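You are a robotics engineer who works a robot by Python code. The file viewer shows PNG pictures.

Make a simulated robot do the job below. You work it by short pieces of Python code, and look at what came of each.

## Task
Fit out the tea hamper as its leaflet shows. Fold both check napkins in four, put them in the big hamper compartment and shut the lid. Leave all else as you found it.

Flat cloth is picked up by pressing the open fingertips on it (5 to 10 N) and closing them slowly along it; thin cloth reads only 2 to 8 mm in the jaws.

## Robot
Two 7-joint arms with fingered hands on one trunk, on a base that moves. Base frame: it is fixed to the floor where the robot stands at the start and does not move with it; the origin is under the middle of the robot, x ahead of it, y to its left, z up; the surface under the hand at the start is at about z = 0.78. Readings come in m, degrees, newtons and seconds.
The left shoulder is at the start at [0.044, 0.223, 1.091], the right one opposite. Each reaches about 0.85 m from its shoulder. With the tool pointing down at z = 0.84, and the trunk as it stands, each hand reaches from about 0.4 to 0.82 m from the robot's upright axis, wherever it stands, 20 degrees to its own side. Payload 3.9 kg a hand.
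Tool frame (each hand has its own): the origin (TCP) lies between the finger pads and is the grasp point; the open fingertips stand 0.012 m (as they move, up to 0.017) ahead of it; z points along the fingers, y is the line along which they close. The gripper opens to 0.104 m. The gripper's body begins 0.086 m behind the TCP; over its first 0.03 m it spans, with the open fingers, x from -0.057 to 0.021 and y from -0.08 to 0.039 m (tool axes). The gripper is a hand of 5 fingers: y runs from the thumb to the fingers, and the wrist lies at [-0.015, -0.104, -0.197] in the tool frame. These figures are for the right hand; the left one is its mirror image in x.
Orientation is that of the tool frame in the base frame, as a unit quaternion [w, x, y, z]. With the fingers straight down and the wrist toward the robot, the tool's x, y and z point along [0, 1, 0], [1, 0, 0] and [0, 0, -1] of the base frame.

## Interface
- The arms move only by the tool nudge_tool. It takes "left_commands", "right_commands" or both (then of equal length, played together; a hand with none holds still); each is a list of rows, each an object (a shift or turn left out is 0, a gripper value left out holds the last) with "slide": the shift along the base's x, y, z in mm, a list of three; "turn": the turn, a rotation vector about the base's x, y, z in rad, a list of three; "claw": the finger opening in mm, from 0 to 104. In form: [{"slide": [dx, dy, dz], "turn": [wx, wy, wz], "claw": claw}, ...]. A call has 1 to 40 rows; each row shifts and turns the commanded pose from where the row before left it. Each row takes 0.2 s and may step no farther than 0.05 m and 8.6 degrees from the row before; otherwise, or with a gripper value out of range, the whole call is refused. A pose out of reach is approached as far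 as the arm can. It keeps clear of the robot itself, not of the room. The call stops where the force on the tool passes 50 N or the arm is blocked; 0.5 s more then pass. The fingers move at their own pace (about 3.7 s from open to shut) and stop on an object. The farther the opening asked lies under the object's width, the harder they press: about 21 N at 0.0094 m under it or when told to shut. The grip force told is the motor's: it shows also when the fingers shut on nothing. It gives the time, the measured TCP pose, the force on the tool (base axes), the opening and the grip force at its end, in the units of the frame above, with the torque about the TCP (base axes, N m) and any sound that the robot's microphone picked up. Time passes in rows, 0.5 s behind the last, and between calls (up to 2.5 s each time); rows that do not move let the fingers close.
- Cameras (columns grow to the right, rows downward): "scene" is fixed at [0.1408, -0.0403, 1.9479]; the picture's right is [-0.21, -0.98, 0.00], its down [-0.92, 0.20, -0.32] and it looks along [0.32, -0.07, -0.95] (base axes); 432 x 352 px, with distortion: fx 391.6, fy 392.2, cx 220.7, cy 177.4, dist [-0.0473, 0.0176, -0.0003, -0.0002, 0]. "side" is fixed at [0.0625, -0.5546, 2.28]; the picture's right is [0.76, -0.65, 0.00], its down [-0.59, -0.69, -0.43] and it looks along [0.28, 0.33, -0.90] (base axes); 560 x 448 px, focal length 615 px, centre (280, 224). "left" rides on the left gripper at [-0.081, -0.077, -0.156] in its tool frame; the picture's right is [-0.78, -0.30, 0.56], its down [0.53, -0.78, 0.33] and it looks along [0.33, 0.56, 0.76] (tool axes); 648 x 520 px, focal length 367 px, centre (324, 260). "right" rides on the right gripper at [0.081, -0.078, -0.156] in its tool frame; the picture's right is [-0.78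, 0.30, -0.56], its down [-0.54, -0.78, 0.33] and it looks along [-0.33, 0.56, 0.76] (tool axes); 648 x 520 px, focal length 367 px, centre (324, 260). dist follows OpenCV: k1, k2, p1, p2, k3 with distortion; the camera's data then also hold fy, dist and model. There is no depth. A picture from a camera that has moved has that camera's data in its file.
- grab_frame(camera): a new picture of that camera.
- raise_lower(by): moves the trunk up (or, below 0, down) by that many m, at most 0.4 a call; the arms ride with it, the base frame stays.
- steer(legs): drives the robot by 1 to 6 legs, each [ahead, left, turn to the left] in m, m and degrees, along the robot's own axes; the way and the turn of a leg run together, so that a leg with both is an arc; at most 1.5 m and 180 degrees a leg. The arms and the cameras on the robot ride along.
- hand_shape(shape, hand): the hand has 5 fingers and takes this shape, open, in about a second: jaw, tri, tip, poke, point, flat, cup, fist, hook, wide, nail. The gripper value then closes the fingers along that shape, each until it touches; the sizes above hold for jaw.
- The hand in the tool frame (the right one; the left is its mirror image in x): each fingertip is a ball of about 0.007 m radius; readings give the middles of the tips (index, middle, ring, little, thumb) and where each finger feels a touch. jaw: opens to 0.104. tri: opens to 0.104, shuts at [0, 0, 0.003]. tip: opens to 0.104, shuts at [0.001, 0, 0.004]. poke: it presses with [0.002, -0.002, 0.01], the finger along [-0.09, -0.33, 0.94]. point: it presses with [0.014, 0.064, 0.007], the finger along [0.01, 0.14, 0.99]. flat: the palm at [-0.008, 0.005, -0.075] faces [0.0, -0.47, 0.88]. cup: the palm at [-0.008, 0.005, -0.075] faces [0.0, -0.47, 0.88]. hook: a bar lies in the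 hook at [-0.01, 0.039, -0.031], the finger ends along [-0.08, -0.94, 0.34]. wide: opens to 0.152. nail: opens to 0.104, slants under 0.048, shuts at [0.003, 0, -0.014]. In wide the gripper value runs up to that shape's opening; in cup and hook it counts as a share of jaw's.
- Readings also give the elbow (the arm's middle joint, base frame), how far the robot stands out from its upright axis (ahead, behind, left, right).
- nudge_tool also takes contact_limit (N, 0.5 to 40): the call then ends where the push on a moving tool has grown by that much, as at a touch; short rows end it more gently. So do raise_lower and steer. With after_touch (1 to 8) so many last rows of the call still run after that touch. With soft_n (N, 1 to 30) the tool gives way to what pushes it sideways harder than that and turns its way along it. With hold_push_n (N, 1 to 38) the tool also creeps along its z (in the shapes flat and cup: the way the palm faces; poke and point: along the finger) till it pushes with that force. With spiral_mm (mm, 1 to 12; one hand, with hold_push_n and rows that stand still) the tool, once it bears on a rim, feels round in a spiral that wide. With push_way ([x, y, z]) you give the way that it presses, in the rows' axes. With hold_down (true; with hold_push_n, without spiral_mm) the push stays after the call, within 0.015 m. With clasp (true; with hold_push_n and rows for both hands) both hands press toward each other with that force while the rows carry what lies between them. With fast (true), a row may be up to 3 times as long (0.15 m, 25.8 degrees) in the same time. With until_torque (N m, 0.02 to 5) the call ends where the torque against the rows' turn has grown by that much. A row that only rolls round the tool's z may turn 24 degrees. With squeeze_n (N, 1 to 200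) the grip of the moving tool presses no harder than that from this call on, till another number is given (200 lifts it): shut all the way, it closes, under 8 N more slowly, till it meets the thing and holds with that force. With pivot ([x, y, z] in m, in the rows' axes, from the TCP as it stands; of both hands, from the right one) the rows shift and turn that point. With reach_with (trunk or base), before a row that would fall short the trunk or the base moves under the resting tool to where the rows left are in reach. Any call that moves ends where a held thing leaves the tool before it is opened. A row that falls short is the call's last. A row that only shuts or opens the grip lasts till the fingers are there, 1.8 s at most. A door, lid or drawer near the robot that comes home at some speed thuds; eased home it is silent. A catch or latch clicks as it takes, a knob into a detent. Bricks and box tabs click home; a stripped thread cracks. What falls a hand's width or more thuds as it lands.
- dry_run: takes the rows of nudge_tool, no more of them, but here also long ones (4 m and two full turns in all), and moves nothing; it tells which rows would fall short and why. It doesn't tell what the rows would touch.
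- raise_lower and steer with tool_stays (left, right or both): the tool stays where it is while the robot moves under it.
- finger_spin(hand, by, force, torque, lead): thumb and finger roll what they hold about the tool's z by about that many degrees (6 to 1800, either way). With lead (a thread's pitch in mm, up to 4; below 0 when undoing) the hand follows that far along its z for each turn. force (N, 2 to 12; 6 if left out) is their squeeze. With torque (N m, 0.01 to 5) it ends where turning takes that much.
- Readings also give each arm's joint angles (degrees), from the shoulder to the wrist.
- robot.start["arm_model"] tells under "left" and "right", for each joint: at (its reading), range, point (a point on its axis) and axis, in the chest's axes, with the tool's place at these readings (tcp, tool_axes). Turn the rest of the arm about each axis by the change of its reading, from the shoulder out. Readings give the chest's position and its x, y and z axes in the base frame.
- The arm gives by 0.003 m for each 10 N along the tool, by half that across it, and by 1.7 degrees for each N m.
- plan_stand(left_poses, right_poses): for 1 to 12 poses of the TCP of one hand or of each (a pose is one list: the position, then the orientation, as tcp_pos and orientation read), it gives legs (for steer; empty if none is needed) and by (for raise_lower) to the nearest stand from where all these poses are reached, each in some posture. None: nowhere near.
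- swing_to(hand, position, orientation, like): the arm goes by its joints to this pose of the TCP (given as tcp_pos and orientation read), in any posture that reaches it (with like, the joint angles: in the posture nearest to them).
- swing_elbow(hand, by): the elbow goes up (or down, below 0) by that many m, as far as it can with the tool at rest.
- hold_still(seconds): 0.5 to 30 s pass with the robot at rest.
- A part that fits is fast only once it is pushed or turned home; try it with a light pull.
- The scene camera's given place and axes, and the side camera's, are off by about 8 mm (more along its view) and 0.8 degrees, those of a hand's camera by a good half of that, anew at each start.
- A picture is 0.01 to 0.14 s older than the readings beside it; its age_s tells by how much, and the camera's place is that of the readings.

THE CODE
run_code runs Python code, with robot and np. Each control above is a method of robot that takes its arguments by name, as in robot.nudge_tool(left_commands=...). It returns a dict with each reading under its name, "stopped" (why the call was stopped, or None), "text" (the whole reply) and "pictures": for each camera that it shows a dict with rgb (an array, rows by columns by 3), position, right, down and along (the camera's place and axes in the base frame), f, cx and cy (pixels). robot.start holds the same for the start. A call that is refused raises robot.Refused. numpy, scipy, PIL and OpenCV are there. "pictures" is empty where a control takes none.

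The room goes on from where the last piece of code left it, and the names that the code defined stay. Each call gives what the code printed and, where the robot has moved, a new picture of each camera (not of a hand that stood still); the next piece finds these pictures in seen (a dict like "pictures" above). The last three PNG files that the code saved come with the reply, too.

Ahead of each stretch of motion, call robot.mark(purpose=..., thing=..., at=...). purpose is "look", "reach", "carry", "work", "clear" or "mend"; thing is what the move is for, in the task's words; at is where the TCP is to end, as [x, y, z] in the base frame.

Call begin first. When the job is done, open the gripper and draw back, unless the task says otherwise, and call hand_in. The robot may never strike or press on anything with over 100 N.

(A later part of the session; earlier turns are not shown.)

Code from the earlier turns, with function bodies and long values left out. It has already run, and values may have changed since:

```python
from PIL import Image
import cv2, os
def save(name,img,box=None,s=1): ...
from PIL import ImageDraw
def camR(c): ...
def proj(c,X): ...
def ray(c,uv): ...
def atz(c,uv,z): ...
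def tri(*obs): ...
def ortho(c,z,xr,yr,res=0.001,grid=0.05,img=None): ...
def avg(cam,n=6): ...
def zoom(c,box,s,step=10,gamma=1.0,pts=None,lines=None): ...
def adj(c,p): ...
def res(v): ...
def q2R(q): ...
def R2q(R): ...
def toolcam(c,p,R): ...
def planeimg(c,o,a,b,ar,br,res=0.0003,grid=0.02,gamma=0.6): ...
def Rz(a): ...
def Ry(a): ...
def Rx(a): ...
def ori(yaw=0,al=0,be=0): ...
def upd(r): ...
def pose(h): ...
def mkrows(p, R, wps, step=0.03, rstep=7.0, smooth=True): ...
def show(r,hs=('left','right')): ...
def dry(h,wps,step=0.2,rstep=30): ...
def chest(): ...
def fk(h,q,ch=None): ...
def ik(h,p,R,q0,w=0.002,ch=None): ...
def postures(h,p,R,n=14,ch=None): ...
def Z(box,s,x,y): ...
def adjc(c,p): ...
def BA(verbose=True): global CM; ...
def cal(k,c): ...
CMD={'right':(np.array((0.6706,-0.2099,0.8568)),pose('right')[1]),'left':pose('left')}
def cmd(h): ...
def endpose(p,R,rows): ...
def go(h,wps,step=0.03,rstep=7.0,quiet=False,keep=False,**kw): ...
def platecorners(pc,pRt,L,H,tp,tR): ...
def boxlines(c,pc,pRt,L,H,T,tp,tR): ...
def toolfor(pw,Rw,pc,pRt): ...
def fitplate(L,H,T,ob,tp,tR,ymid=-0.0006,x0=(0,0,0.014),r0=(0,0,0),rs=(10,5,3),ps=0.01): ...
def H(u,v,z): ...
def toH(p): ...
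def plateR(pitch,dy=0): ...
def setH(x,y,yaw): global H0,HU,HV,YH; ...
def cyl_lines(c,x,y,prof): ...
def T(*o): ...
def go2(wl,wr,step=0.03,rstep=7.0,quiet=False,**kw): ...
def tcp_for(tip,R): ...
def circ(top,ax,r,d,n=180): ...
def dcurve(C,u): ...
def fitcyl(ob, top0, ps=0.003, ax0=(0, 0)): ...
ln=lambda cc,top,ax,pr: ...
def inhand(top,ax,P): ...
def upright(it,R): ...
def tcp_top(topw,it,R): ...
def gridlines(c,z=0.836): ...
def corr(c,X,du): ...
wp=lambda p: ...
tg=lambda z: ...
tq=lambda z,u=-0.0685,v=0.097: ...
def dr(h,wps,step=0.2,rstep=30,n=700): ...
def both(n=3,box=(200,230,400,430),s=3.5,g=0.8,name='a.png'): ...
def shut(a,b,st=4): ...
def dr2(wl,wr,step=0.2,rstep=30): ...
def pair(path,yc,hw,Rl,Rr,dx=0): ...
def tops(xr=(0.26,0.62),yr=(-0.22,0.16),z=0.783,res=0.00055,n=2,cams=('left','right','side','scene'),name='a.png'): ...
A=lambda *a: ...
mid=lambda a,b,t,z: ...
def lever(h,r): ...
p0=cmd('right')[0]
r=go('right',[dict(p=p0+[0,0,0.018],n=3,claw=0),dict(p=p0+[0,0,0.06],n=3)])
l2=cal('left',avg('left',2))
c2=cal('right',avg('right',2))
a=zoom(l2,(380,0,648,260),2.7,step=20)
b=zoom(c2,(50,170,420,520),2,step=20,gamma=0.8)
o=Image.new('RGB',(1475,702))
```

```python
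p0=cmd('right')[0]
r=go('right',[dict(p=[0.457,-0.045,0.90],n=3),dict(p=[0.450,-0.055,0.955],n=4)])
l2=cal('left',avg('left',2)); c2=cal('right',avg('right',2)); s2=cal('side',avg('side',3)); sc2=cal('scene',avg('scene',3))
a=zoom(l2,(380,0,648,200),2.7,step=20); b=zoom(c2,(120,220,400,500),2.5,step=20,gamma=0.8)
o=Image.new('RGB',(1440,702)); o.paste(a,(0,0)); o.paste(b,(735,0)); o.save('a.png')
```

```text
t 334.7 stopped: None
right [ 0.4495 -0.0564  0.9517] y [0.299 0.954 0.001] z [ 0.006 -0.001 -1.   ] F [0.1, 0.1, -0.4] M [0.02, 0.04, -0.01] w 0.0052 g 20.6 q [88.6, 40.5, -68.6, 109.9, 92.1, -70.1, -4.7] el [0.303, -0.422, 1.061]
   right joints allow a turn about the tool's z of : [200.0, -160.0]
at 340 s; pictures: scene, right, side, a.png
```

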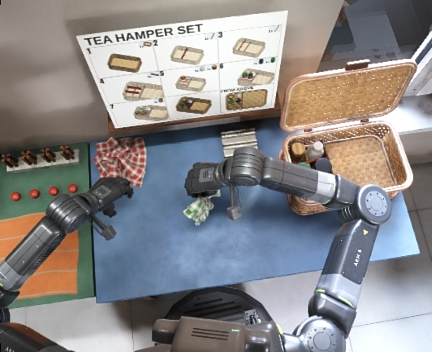

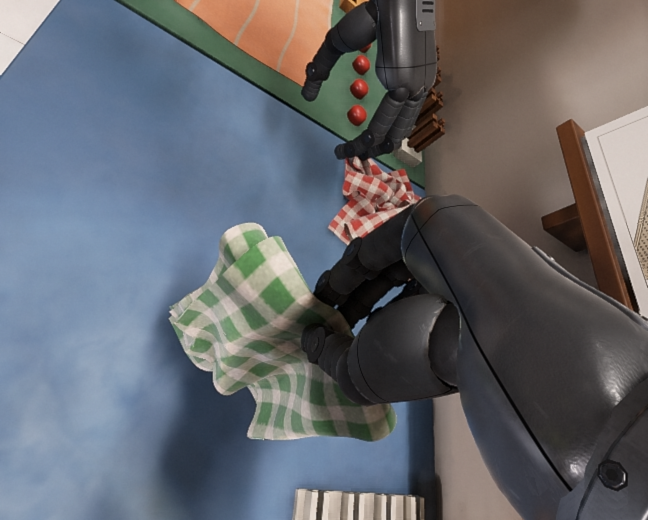

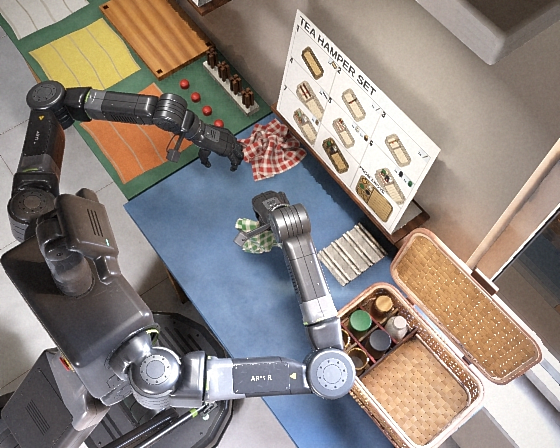

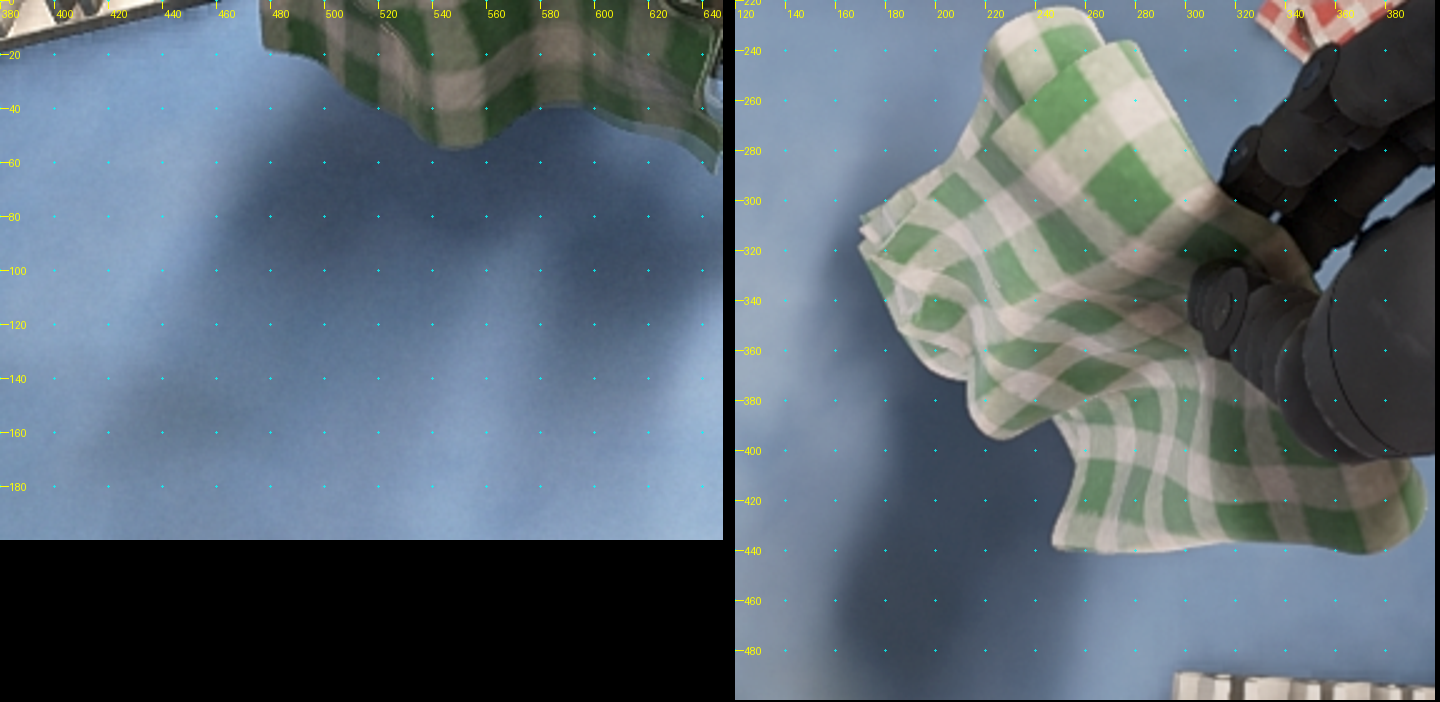

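```python
P=pose('right')
for z in (0.945,0.93,0.915):
    a=atz(c2,A(250,226),z); b=atz(c2,A(392,420),z); print(z,a,b,np.linalg.norm(a-b).round(3),np.degrees(np.arctan2(*(b-a)[[1,0]])).round(0))
print(tri((c2,A(170,312)),(l2,A(644,64)))); print(tri((c2,A(248,438)),(l2,A(478,19))))
a=zoom(sc2,(170,170,240,235),10,step=10); b=zoom(s2,(225,195,295,260),10,step=10)
o=Image.new('RGB',(1410,650)); o.paste(a,(0,0)); o.paste(b,(710,0)); o.save('a.png')
```

```text
0.945 [ 0.4055 -0.0053  0.945 ] [ 0.5032 -0.0939  0.945 ] 0.132 -42.0
0.93 [0.4108 0.0037 0.93  ] [ 0.5174 -0.093   0.93  ] 0.144 -42.0
0.915 [0.416  0.0127 0.915 ] [ 0.5317 -0.0922  0.915 ] 0.156 -42.0
(array([ 0.3999, -0.0224,  0.8114]), [[0.8, 0.2], [1.3, 0.0]])
(array([ 0.5037, -0.107 ,  0.7875]), [[17.7, -0.8], [19.2, 0.8]])
at 340 s; pictures: a.png
```

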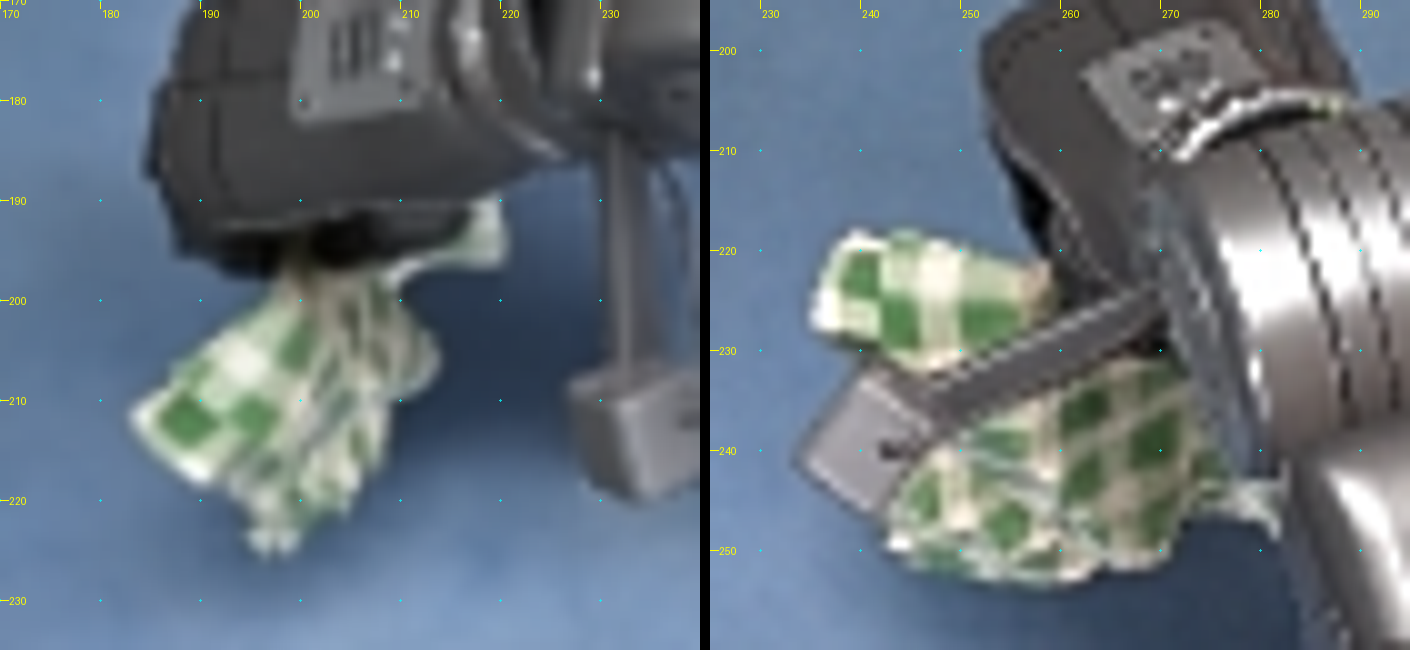

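```python
robot.mark(purpose='carry',thing='green check napkin',at=[float(x) for x in H(0.04,-0.10,0.805)])
r=go('right',[dict(p=[0.37,-0.22,1.00],R=ori(52),step=0.035),dict(p=[0.325,-0.40,1.01],R=ori(32),step=0.035),dict(p=H(-0.165,-0.09,0.975),R=ori(23),step=0.03),
              dict(p=H(-0.13,-0.10,0.96),n=3),dict(p=H(-0.06,-0.10,0.94),R=ori(23,4),n=5)])
c2=cal('right',avg('right',2)); s2=cal('side',avg('side',2))
zoom(s2,(310,290,490,448),4.5,step=20).save('a.png')
```

```text
t 347.6 stopped: None
right [ 0.4217 -0.5575  0.9363] y [0.916 0.396 0.06 ] z [ 0.054  0.027 -0.998] F [-0.2, -0.3, -0.5] M [0.06, -0.02, 0.01] w 0.0042 g 20.9 q [85.9, 96.6, -74.2, 87.5, 114.3, -61.5, -37.2] el [0.026, -0.551, 1.101]
   right joints allow a turn about the tool's z of : [200.0, -80.0]
at 348 s; pictures: scene, right, side, a.png
```

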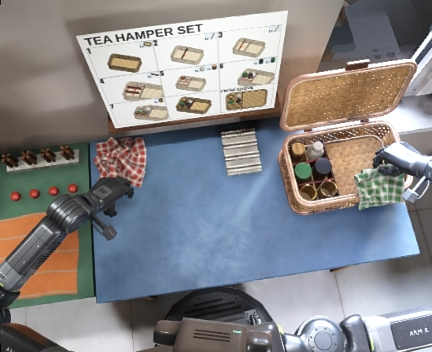

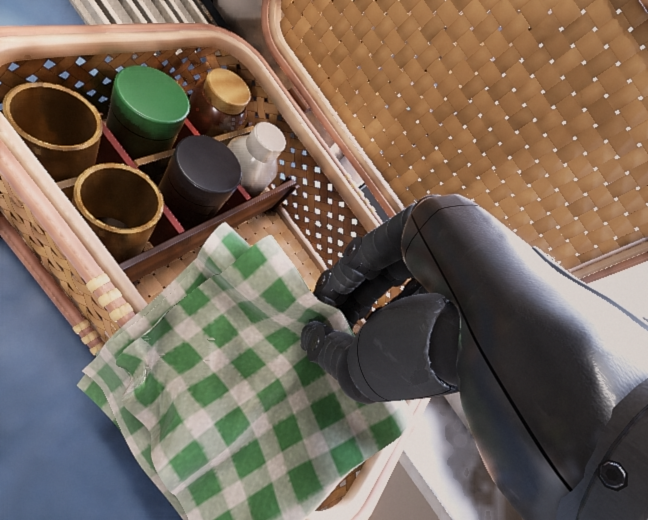

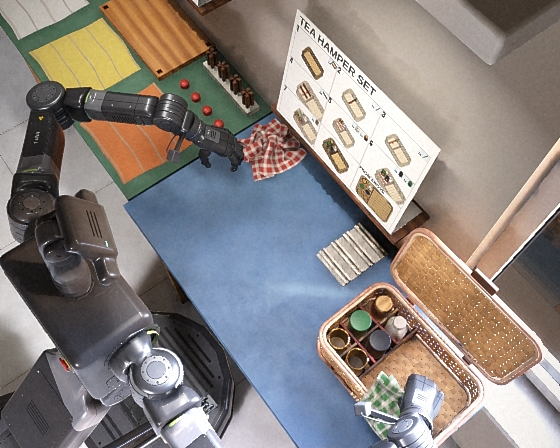

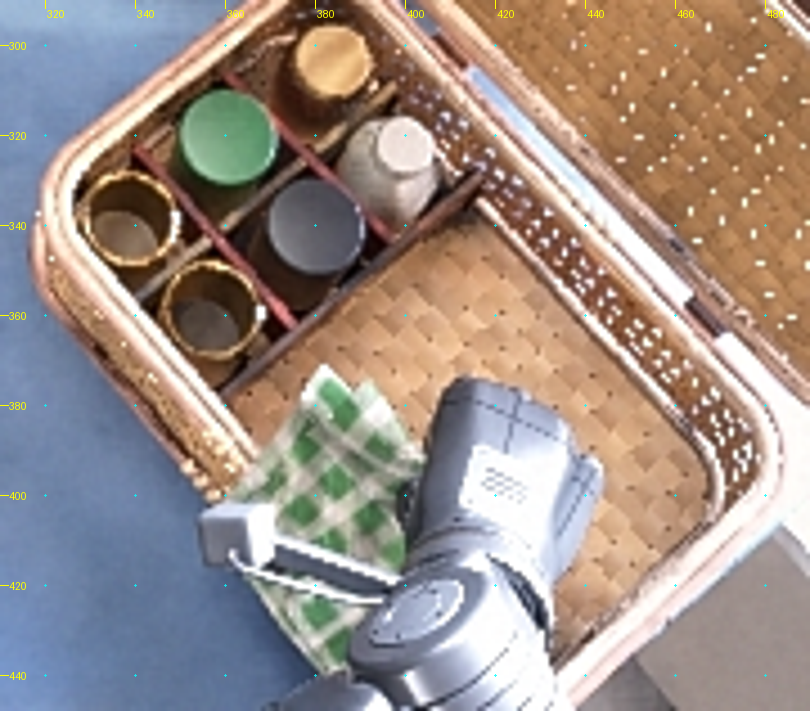

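```python
for nm,uv,z in [('left edge at rim',(128,320),0.89),('left fold end',(225,224),0.92),('right fold end',(402,428),0.925),('right edge at rim',(308,518),0.89),('free corner',(79,385),0.87)]:
    print(nm,toH(atz(c2,A(*uv),z)))
sc2=cal('scene',avg('scene',3))
im=ortho(sc2,0.89,(0.30,0.62),(-0.72,-0.40),res=0.0004,grid=0.02); im.save('a.png')
```

```text
left edge at rim [-0.1151 -0.0365  0.89  ]
left fold end [-0.0552 -0.0238  0.92  ]
right fold end [-0.047  -0.1761  0.925 ]
right edge at rim [-0.1062 -0.1762  0.89  ]
free corner [-0.1445 -0.0481  0.87  ]
at 348 s; pictures: a.png
```

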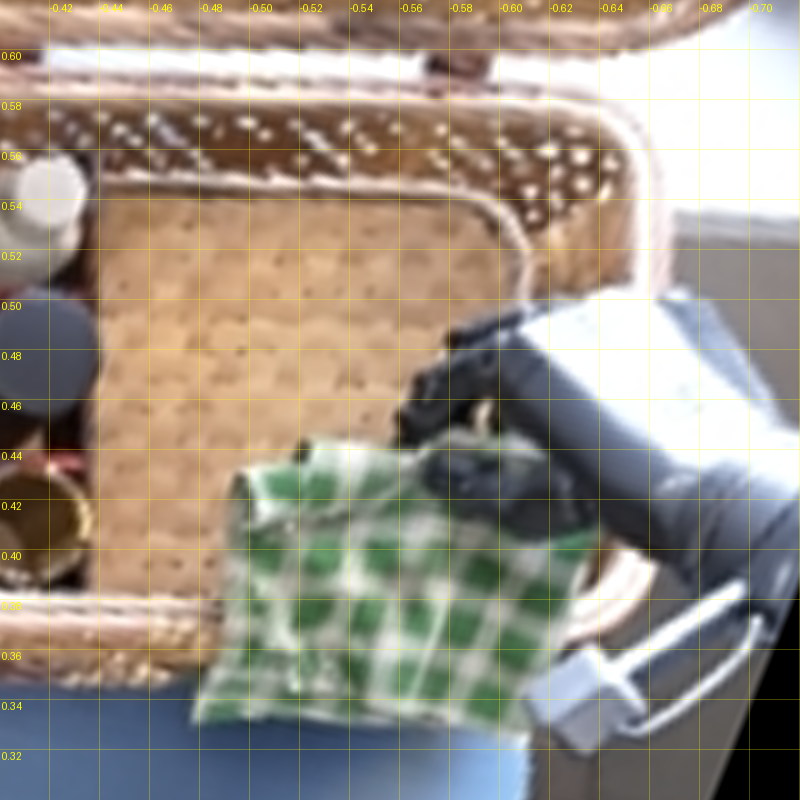

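```python
v0=-0.098
r=go('right',[dict(p=H(-0.025,v0,0.91),R=ori(22,8),n=3),dict(p=H(0.005,v0,0.865),R=ori(21,13),n=4)],quiet=True)
r=go('right',[dict(p=H(0.032,v0,0.828),R=ori(21,16),n=3),dict(p=H(0.043,v0,0.812),n=2)],contact_limit=4)
c2=cal('right',avg('right',2)); s2=cal('side',avg('side',2))
zoom(s2,(310,290,490,448),4.5,step=20).save('a.png')
```

```text
t 353.3 stopped: None
right [ 0.5249 -0.5583  0.8087] y [0.9   0.346 0.264] z [ 0.246  0.096 -0.965] F [-0.1, 0.1, -0.4] M [0.04, -0.08, -0.02] w 0.0042 g 21.1 q [71.5, 80.7, -82.6, 68.6, 141.9, -35.8, -65.5] el [0.11, -0.543, 1.064]
   right joints allow a turn about the tool's z of : [10.0, -50.0]
at 353 s; pictures: scene, right, side, a.png
```

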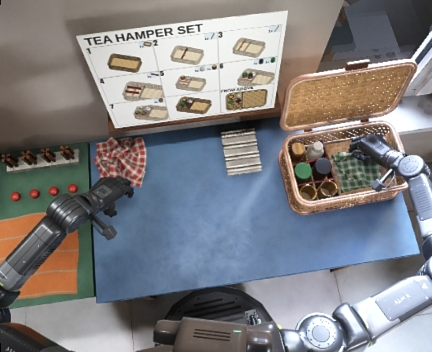

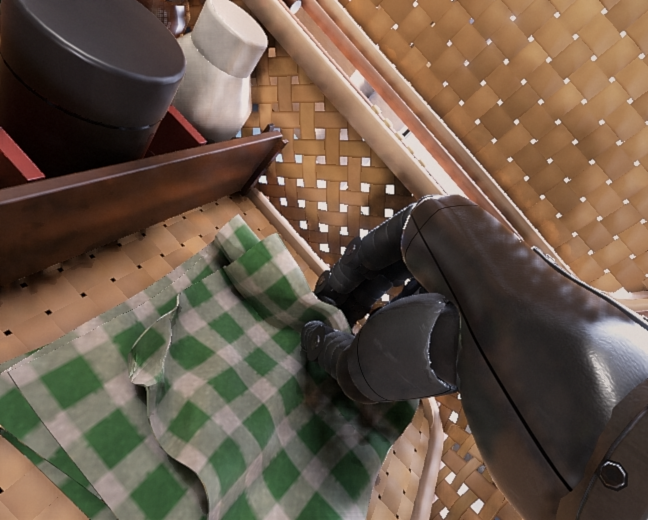

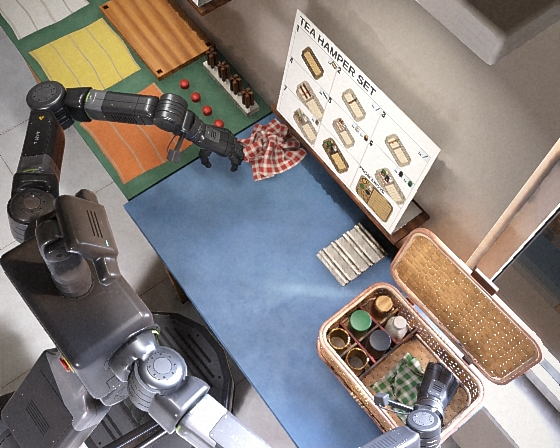

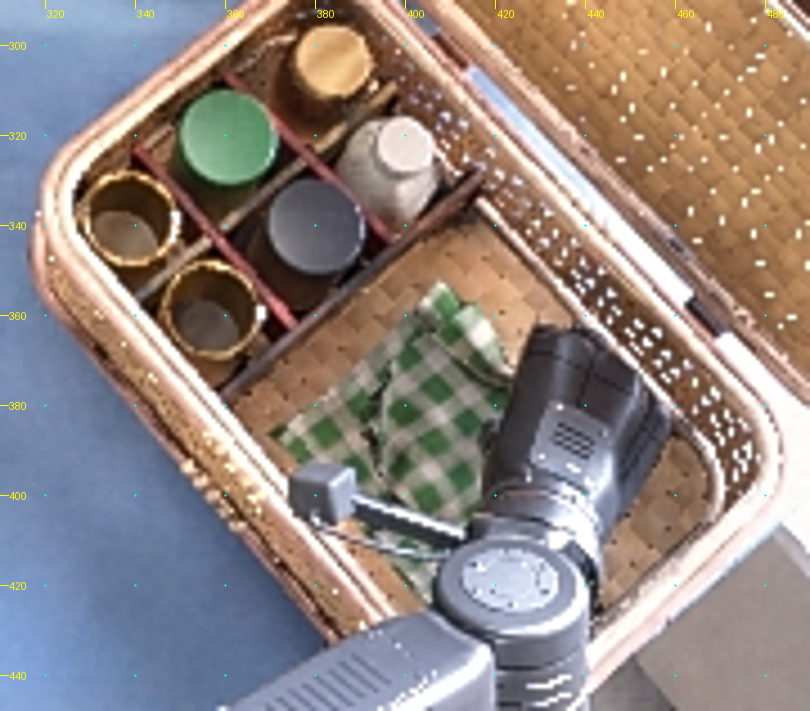

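```python
def horth(cs,z=0.793,name='a.png',res=0.00033,g=0.7):
    ims=[]
    for k in cs:
        us=np.arange(0.115,-0.115,-res); vs=np.arange(0.015,-0.215,-res); V,U=np.meshgrid(vs,us)
        o0=H(0,0,z); eu=H(1,0,z)-o0; ev=H(0,1,z)-o0
        uv=proj(k,o0+U.reshape(-1,1)*eu+V.reshape(-1,1)*ev).astype(np.float32)-0.5
        im=cv2.remap((255*(k['rgb']/255.)**g).astype(np.uint8),uv[:,0].reshape(U.shape),uv[:,1].reshape(U.shape),cv2.INTER_CUBIC)
        im=Image.fromarray(im); d=ImageDraw.Draw(im,'RGBA')
        for u in np.arange(-0.1,0.11,0.02): y=(0.115-u)/res; d.line([(0,y),(im.width,y)],fill=(255,255,0,60)); d.text((2,y),'%.2f'%u,fill=(255,255,0,255))
        for v in np.arange(-0.2,0.01,0.02): x=(0.015-v)/res; d.line([(x,0),(x,im.height)],fill=(255,255,0,60)); d.text((x,2),'%.2f'%v,fill=(255,255,0,255))
        ims.append(im)
    o=Image.new('RGB',(2*ims[0].width+10,((len(ims)+1)//2)*(ims[0].height+10)))
    for i,m in enumerate(ims): o.paste(m,((i%2)*(m.width+10),(i//2)*(m.height+10)))
    o.save(name)
sc2=cal('scene',avg('scene',5)); c2=cal('right',avg('right',3))
horth([c2,sc2]); zoom(c2,(0,190,440,520),3,step=20,gamma=0.6).save('b.png')
```

```text
at 353 s; pictures: a.png, b.png
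```

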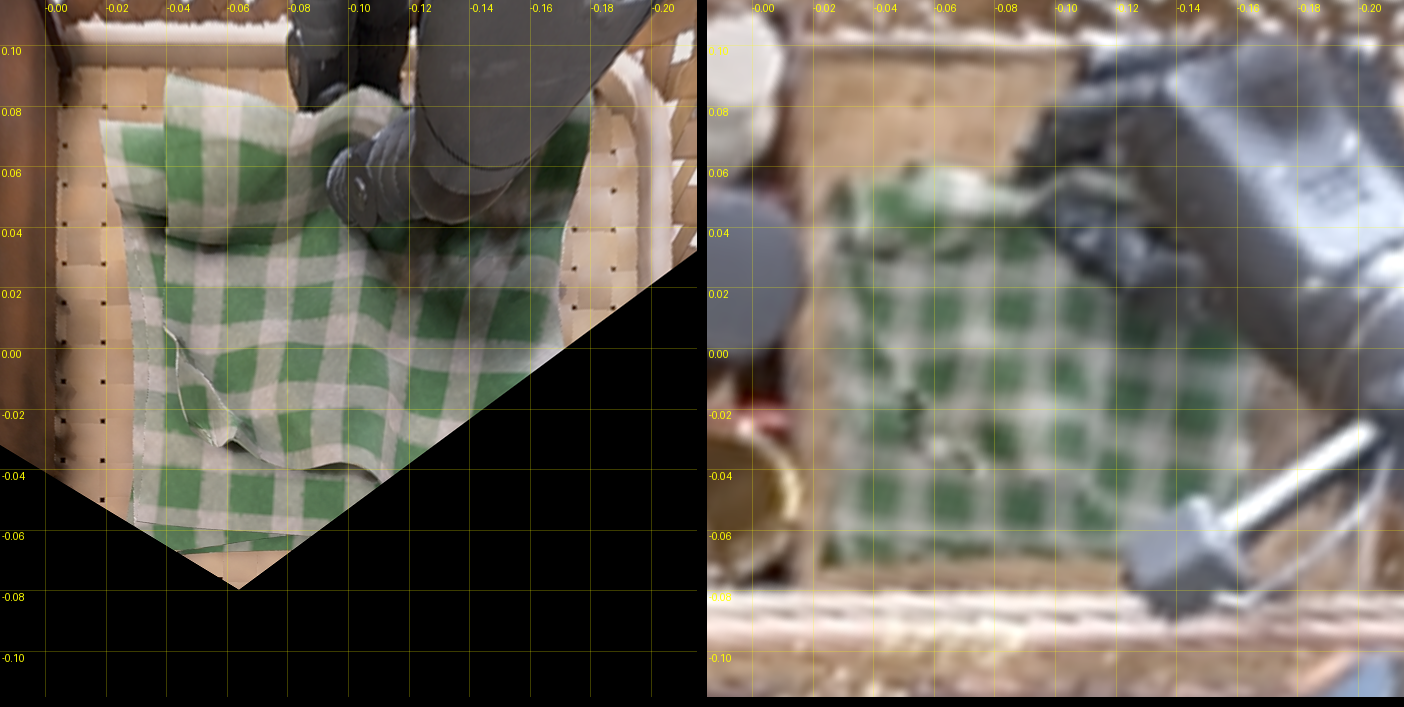

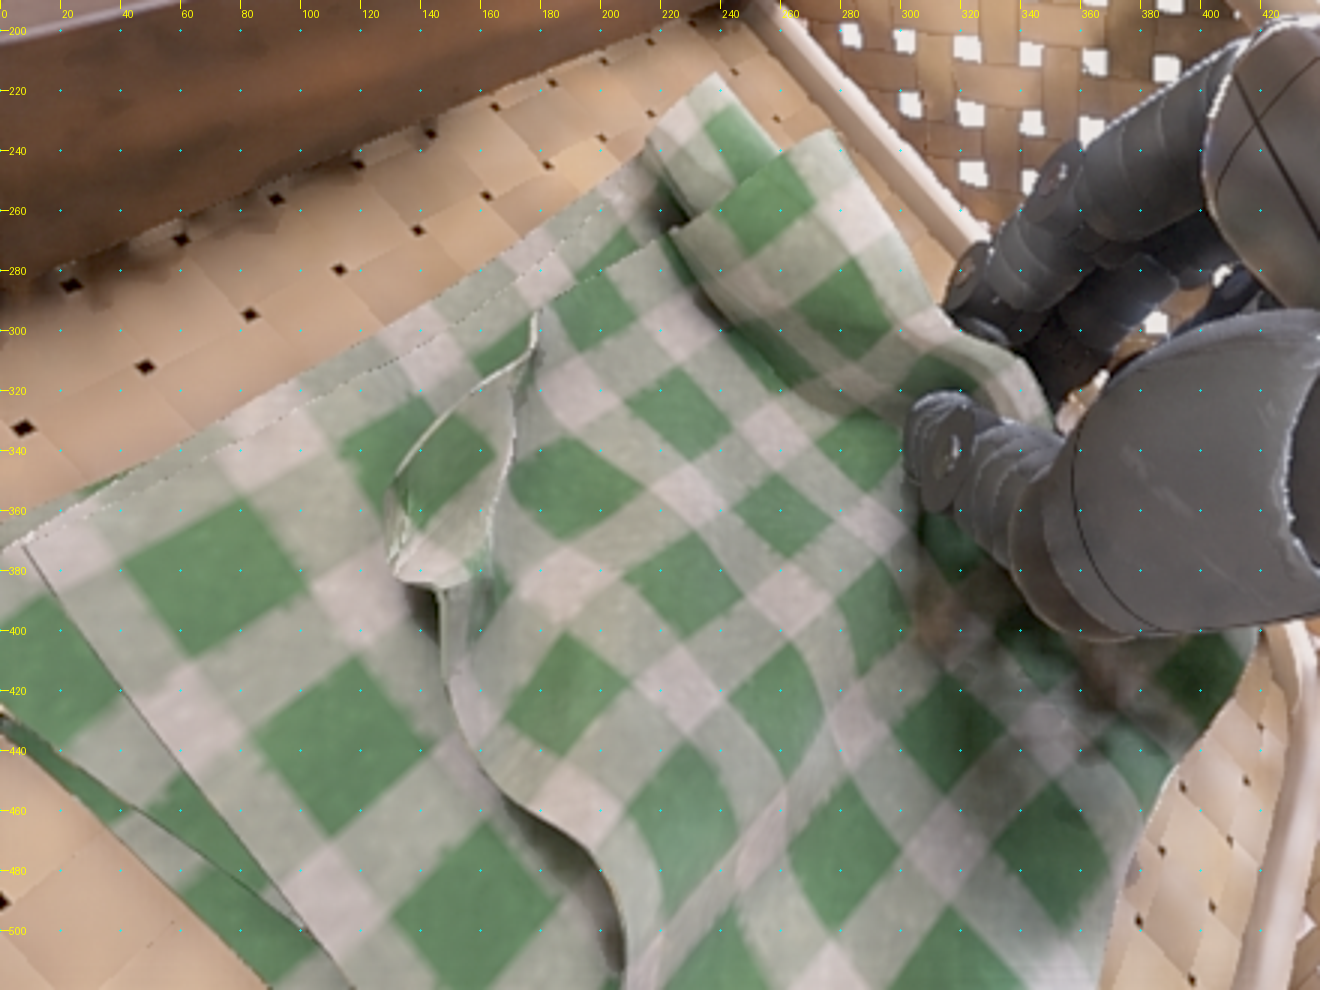

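```python
CMD['right']=pose('right'); p0,R=cmd('right'); ey=ori(21)[:,1]
robot.mark(purpose='clear',thing='green check napkin',at=[float(x) for x in H(0.0,-0.09,0.92)])
r=go('right',[dict(p=p0+[0,0,-0.003]-ey*0.003,n=1),dict(p=p0+[0,0,-0.002]-ey*0.02,claw=36,n=6),dict(p=p0-ey*0.026+[0,0,0.025],n=2),dict(p=H(0.0,-0.095,0.915),R=ori(21,6),n=3)])
c2=cal('right',avg('right',3)); sc2=cal('scene',avg('scene',4)); horth([c2,sc2])
```

```text
t 356.2 stopped: None
right [ 0.482  -0.5524  0.9151] y [0.928 0.357 0.109] z [ 0.102  0.039 -0.994] F [0.0, -0.2, -0.6] M [0.06, -0.01, 0.02] w 0.0367 g 0.0 q [81.6, 88.3, -72.8, 80.6, 113.0, -55.0, -36.1] el [0.073, -0.55, 1.0899]
   right joints allow a turn about the tool's z of : [210.0, -80.0]
at 356 s; pictures: scene, right, side, a.png
```

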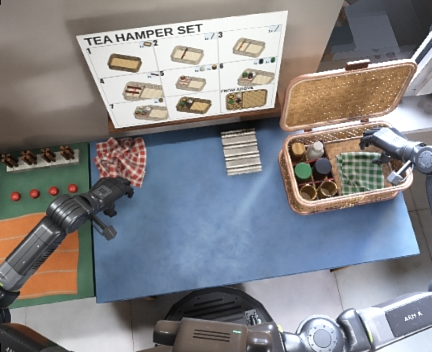

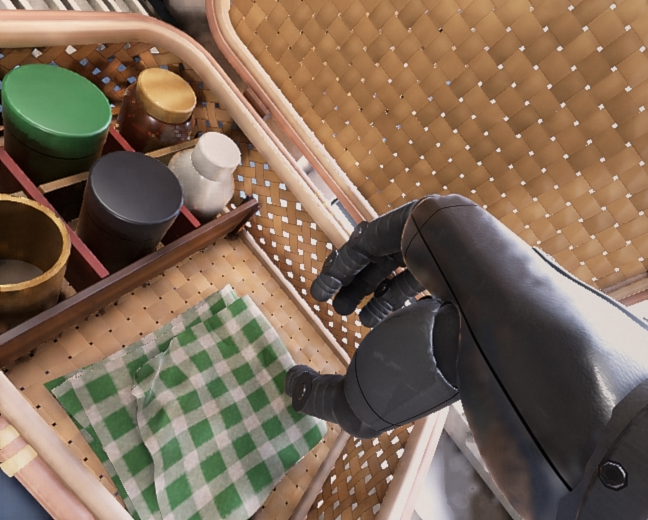

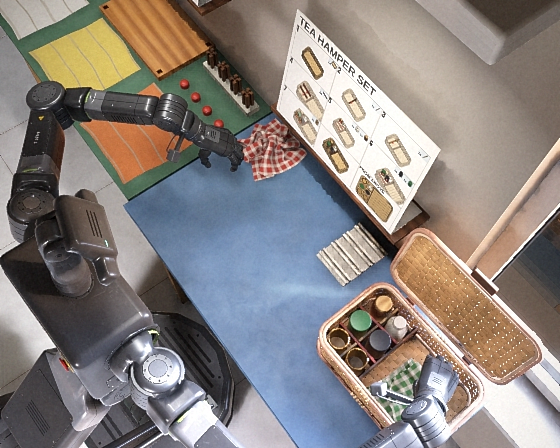

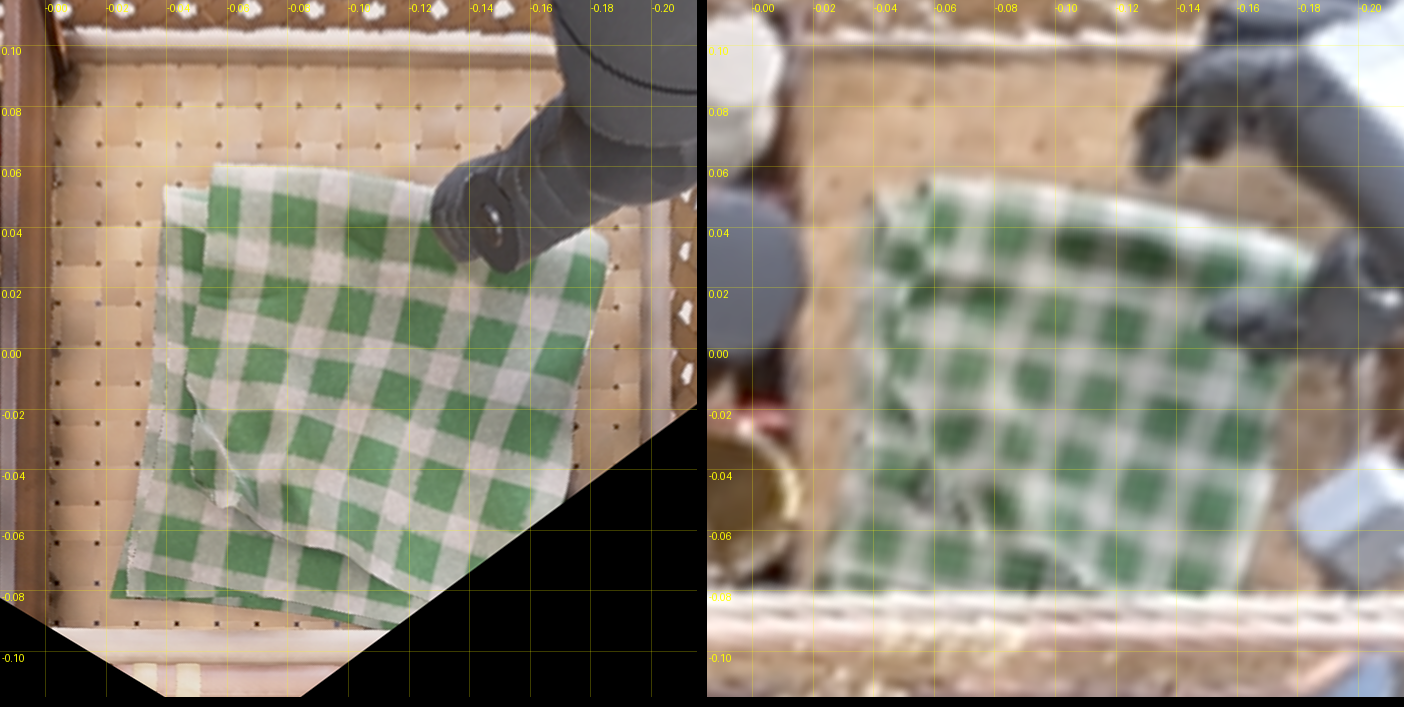

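```python
c2=cal('right',avg('right',6)); zoom(c2,(30,310,220,480),6,step=10,gamma=0.7).save('a.png')
s2=cal('side',avg('side',6)); zoom(s2,(355,345,425,415),12,step=10,gamma=0.7).save('b.png')
```

```text
at 356 s; pictures: a.png, b.png
```

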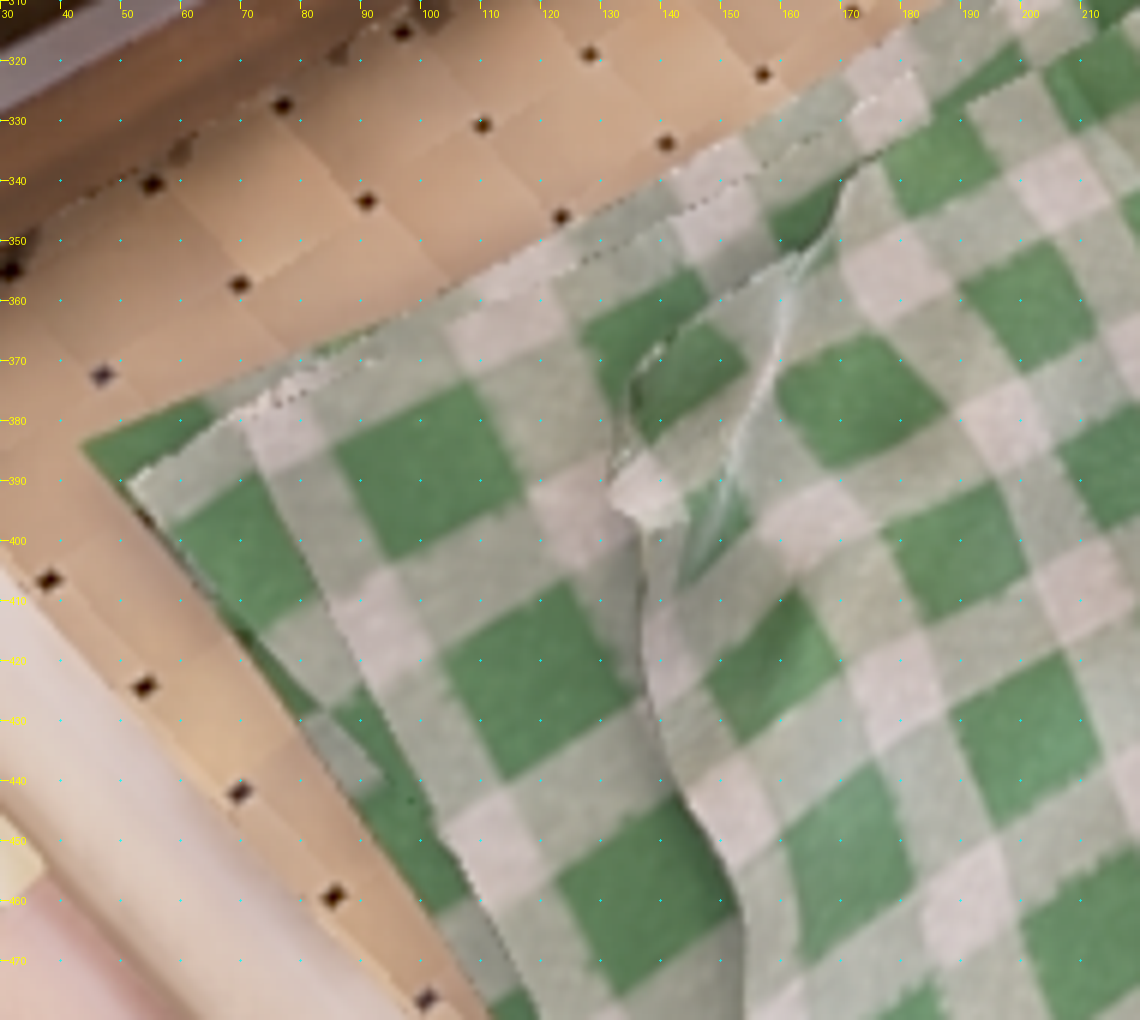

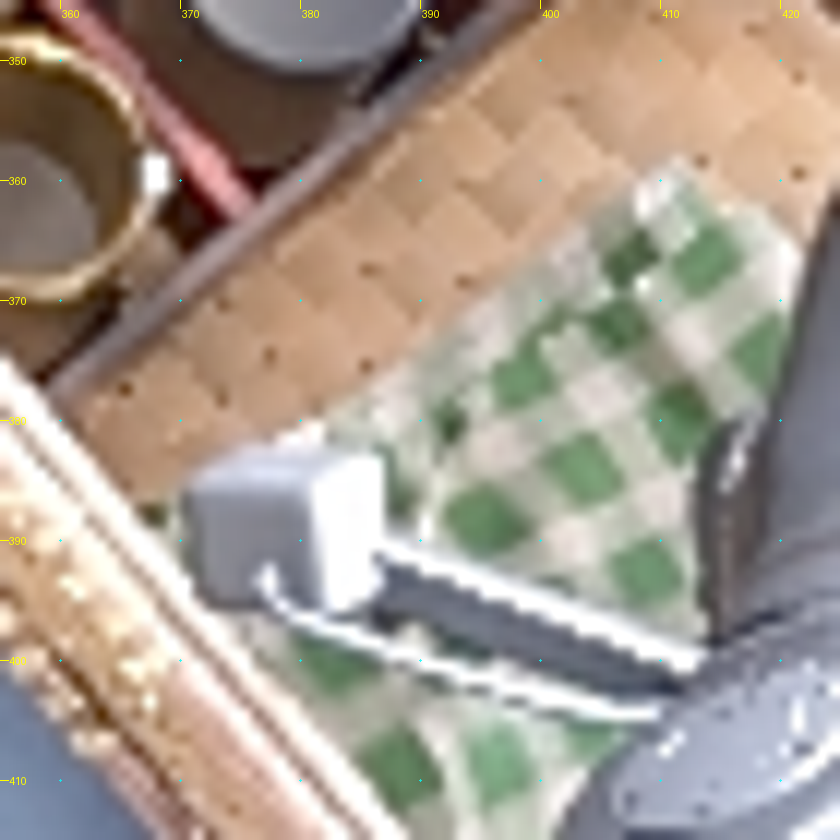

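```python
CMD['right']=pose('right'); CMD['left']=pose('left')
robot.mark(purpose='reach',thing='red check napkin',at=[0.55,0.116,0.794])
r=go2([dict(n=6),dict(p=[0.525,0.275,0.90],R=ori(-35),n=8)],
      [dict(p=[0.475,-0.47,0.945],R=ori(24),claw=46,n=3),dict(p=[0.48,-0.25,0.945],R=ori(28),n=6),dict(p=[0.525,0.04,0.885],R=ori(30,-2),n=8),dict(p=[0.545,0.108,0.835],R=ori(30,-5),n=4)])
l2=cal('left',avg('left',3)); c2=cal('right',avg('right',3))
xr=(0.52,0.77); yr=(0.06,0.31)
a=ortho(l2,0.784,xr,yr,res=0.00035,grid=0.02); b=ortho(c2,0.784,xr,yr,res=0.00035,grid=0.02)
o=Image.new('RGB',(2*a.width+10,a.height)); o.paste(a,(0,0)); o.paste(b,(a.width+10,0)); o.save('a.png')
```

```text
t 361.7 stopped: None
left [0.5255 0.2769 0.8993] y [ 0.818 -0.575 -0.   ] z [-0.003 -0.004 -1.   ] F [-0.5, -0.1, 0.5] M [0.04, -0.05, 0.01] w 0.0495 g 0.0 q [79.6, 64.7, -66.7, 103.4, 83.7, -62.1, 1.9] el [0.196, 0.511, 1.052]
right [0.5449 0.1084 0.835 ] y [ 0.862  0.5   -0.087] z [-0.077 -0.041 -0.996] F [0.1, -0.2, -0.2] M [0.04, 0.02, 0.01] w 0.0455 g 0.0 q [88.8, 5.4, -87.9, 78.6, 58.9, -66.8, 47.9] el [0.369, -0.234, 1.046]
   left joints allow a turn about the tool's z of : [160.0, -170.0]
   right joints allow a turn about the tool's z of : [80.0, -80.0]
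at 362 s; pictures: scene, right, left, side, a.png
```

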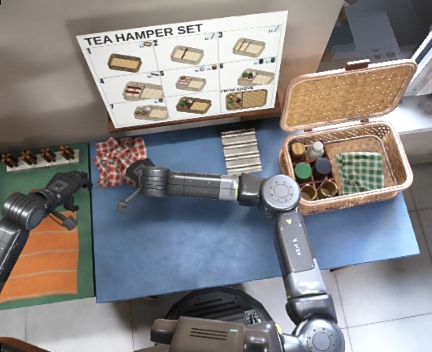

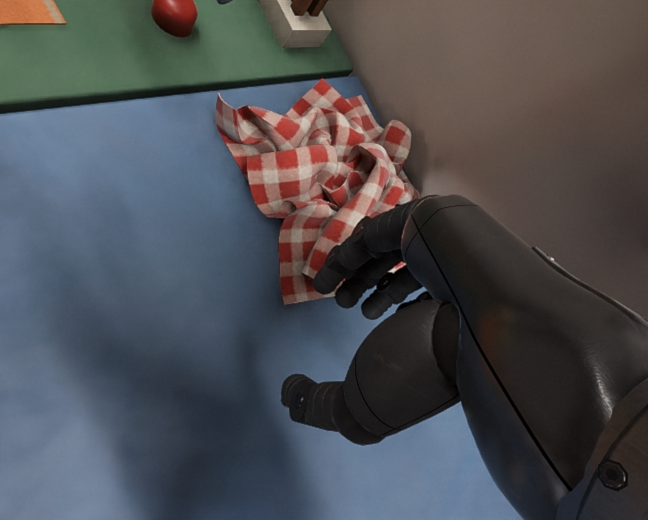

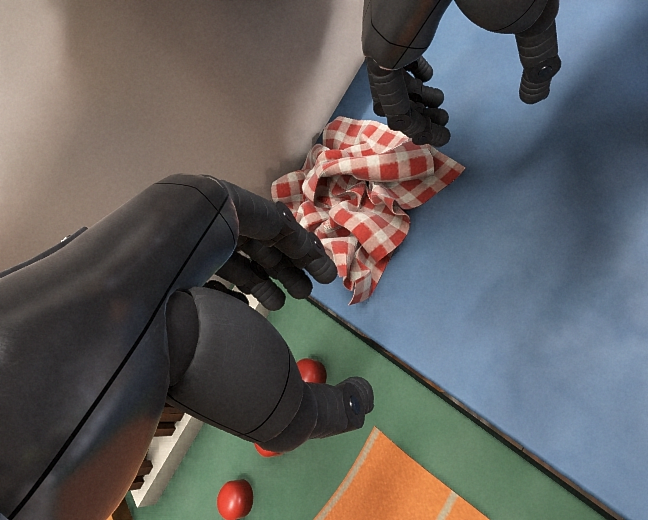

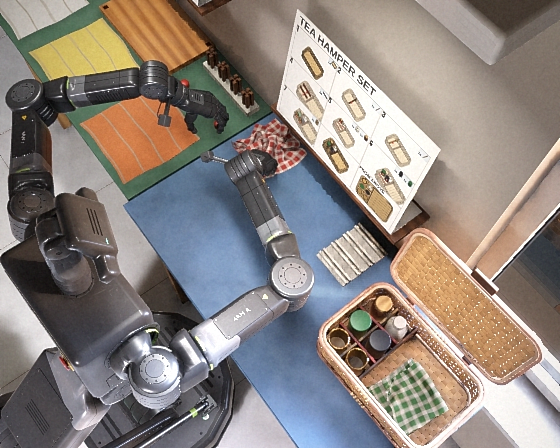

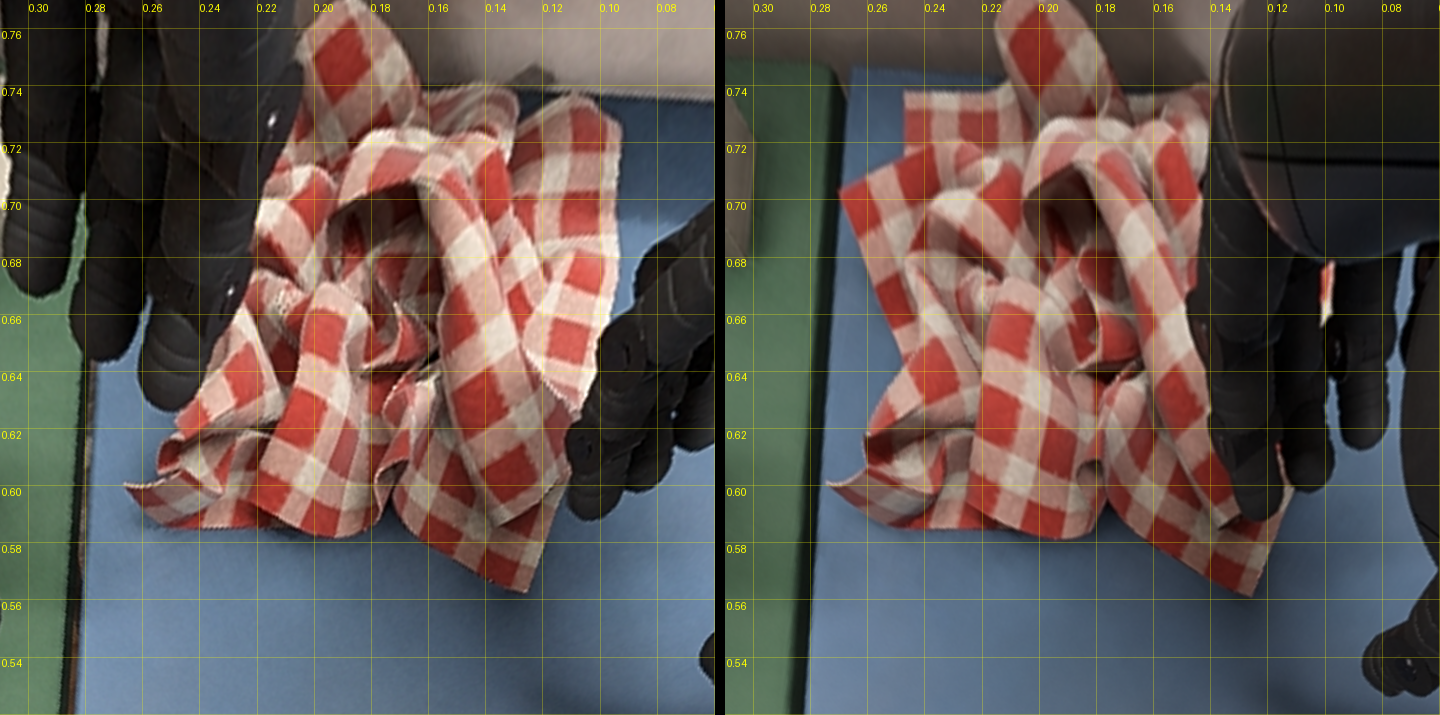

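```python
g=np.array([0.5556,0.1023,0.7965]); Rr=ori(48,-5)
r=go('right',[dict(p=g+[-0.006,-0.003,0.014],R=Rr,n=3),dict(p=g,n=3)],quiet=True)
robot.mark(purpose='work',thing='red check napkin',at=[0.48,0.012,0.794])
r=go('right',[dict(n=4),dict(p=g+[-0.02,-0.016,0],n=3),dict(p=g+[-0.075,-0.09,0],n=7)],hold_push_n=4)
l2=cal('left',avg('left',2)); c2=cal('right',avg('right',2))
xr=(0.45,0.77); yr=(-0.01,0.31)
a=ortho(l2,0.784,xr,yr,res=0.00045,grid=0.02); b=ortho(c2,0.784,xr,yr,res=0.00045,grid=0.02)
o=Image.new('RGB',(2*a.width+10,a.height)); o.paste(a,(0,0)); o.paste(b,(a.width+10,0)); o.save('a.png')
```

```text
t 366.6 stopped: None
right [0.4796 0.013  0.795 ] y [ 0.665  0.742 -0.079] z [-0.056 -0.056 -0.997] F [0.7, 0.6, 3.1] M [0.1, -0.03, 0.0] w 0.0461 g 0.0 q [81.5, 26.6, -87.4, 102.0, 59.7, -60.0, 31.7] el [0.335, -0.352, 1.013]
   right_touch : [[0.0103, 0.0332, 0.0121], None, None, None, None]
   right joints allow a turn about the tool's z of : [160.0, -170.0]
at 367 s; pictures: scene, right, side, a.png
```

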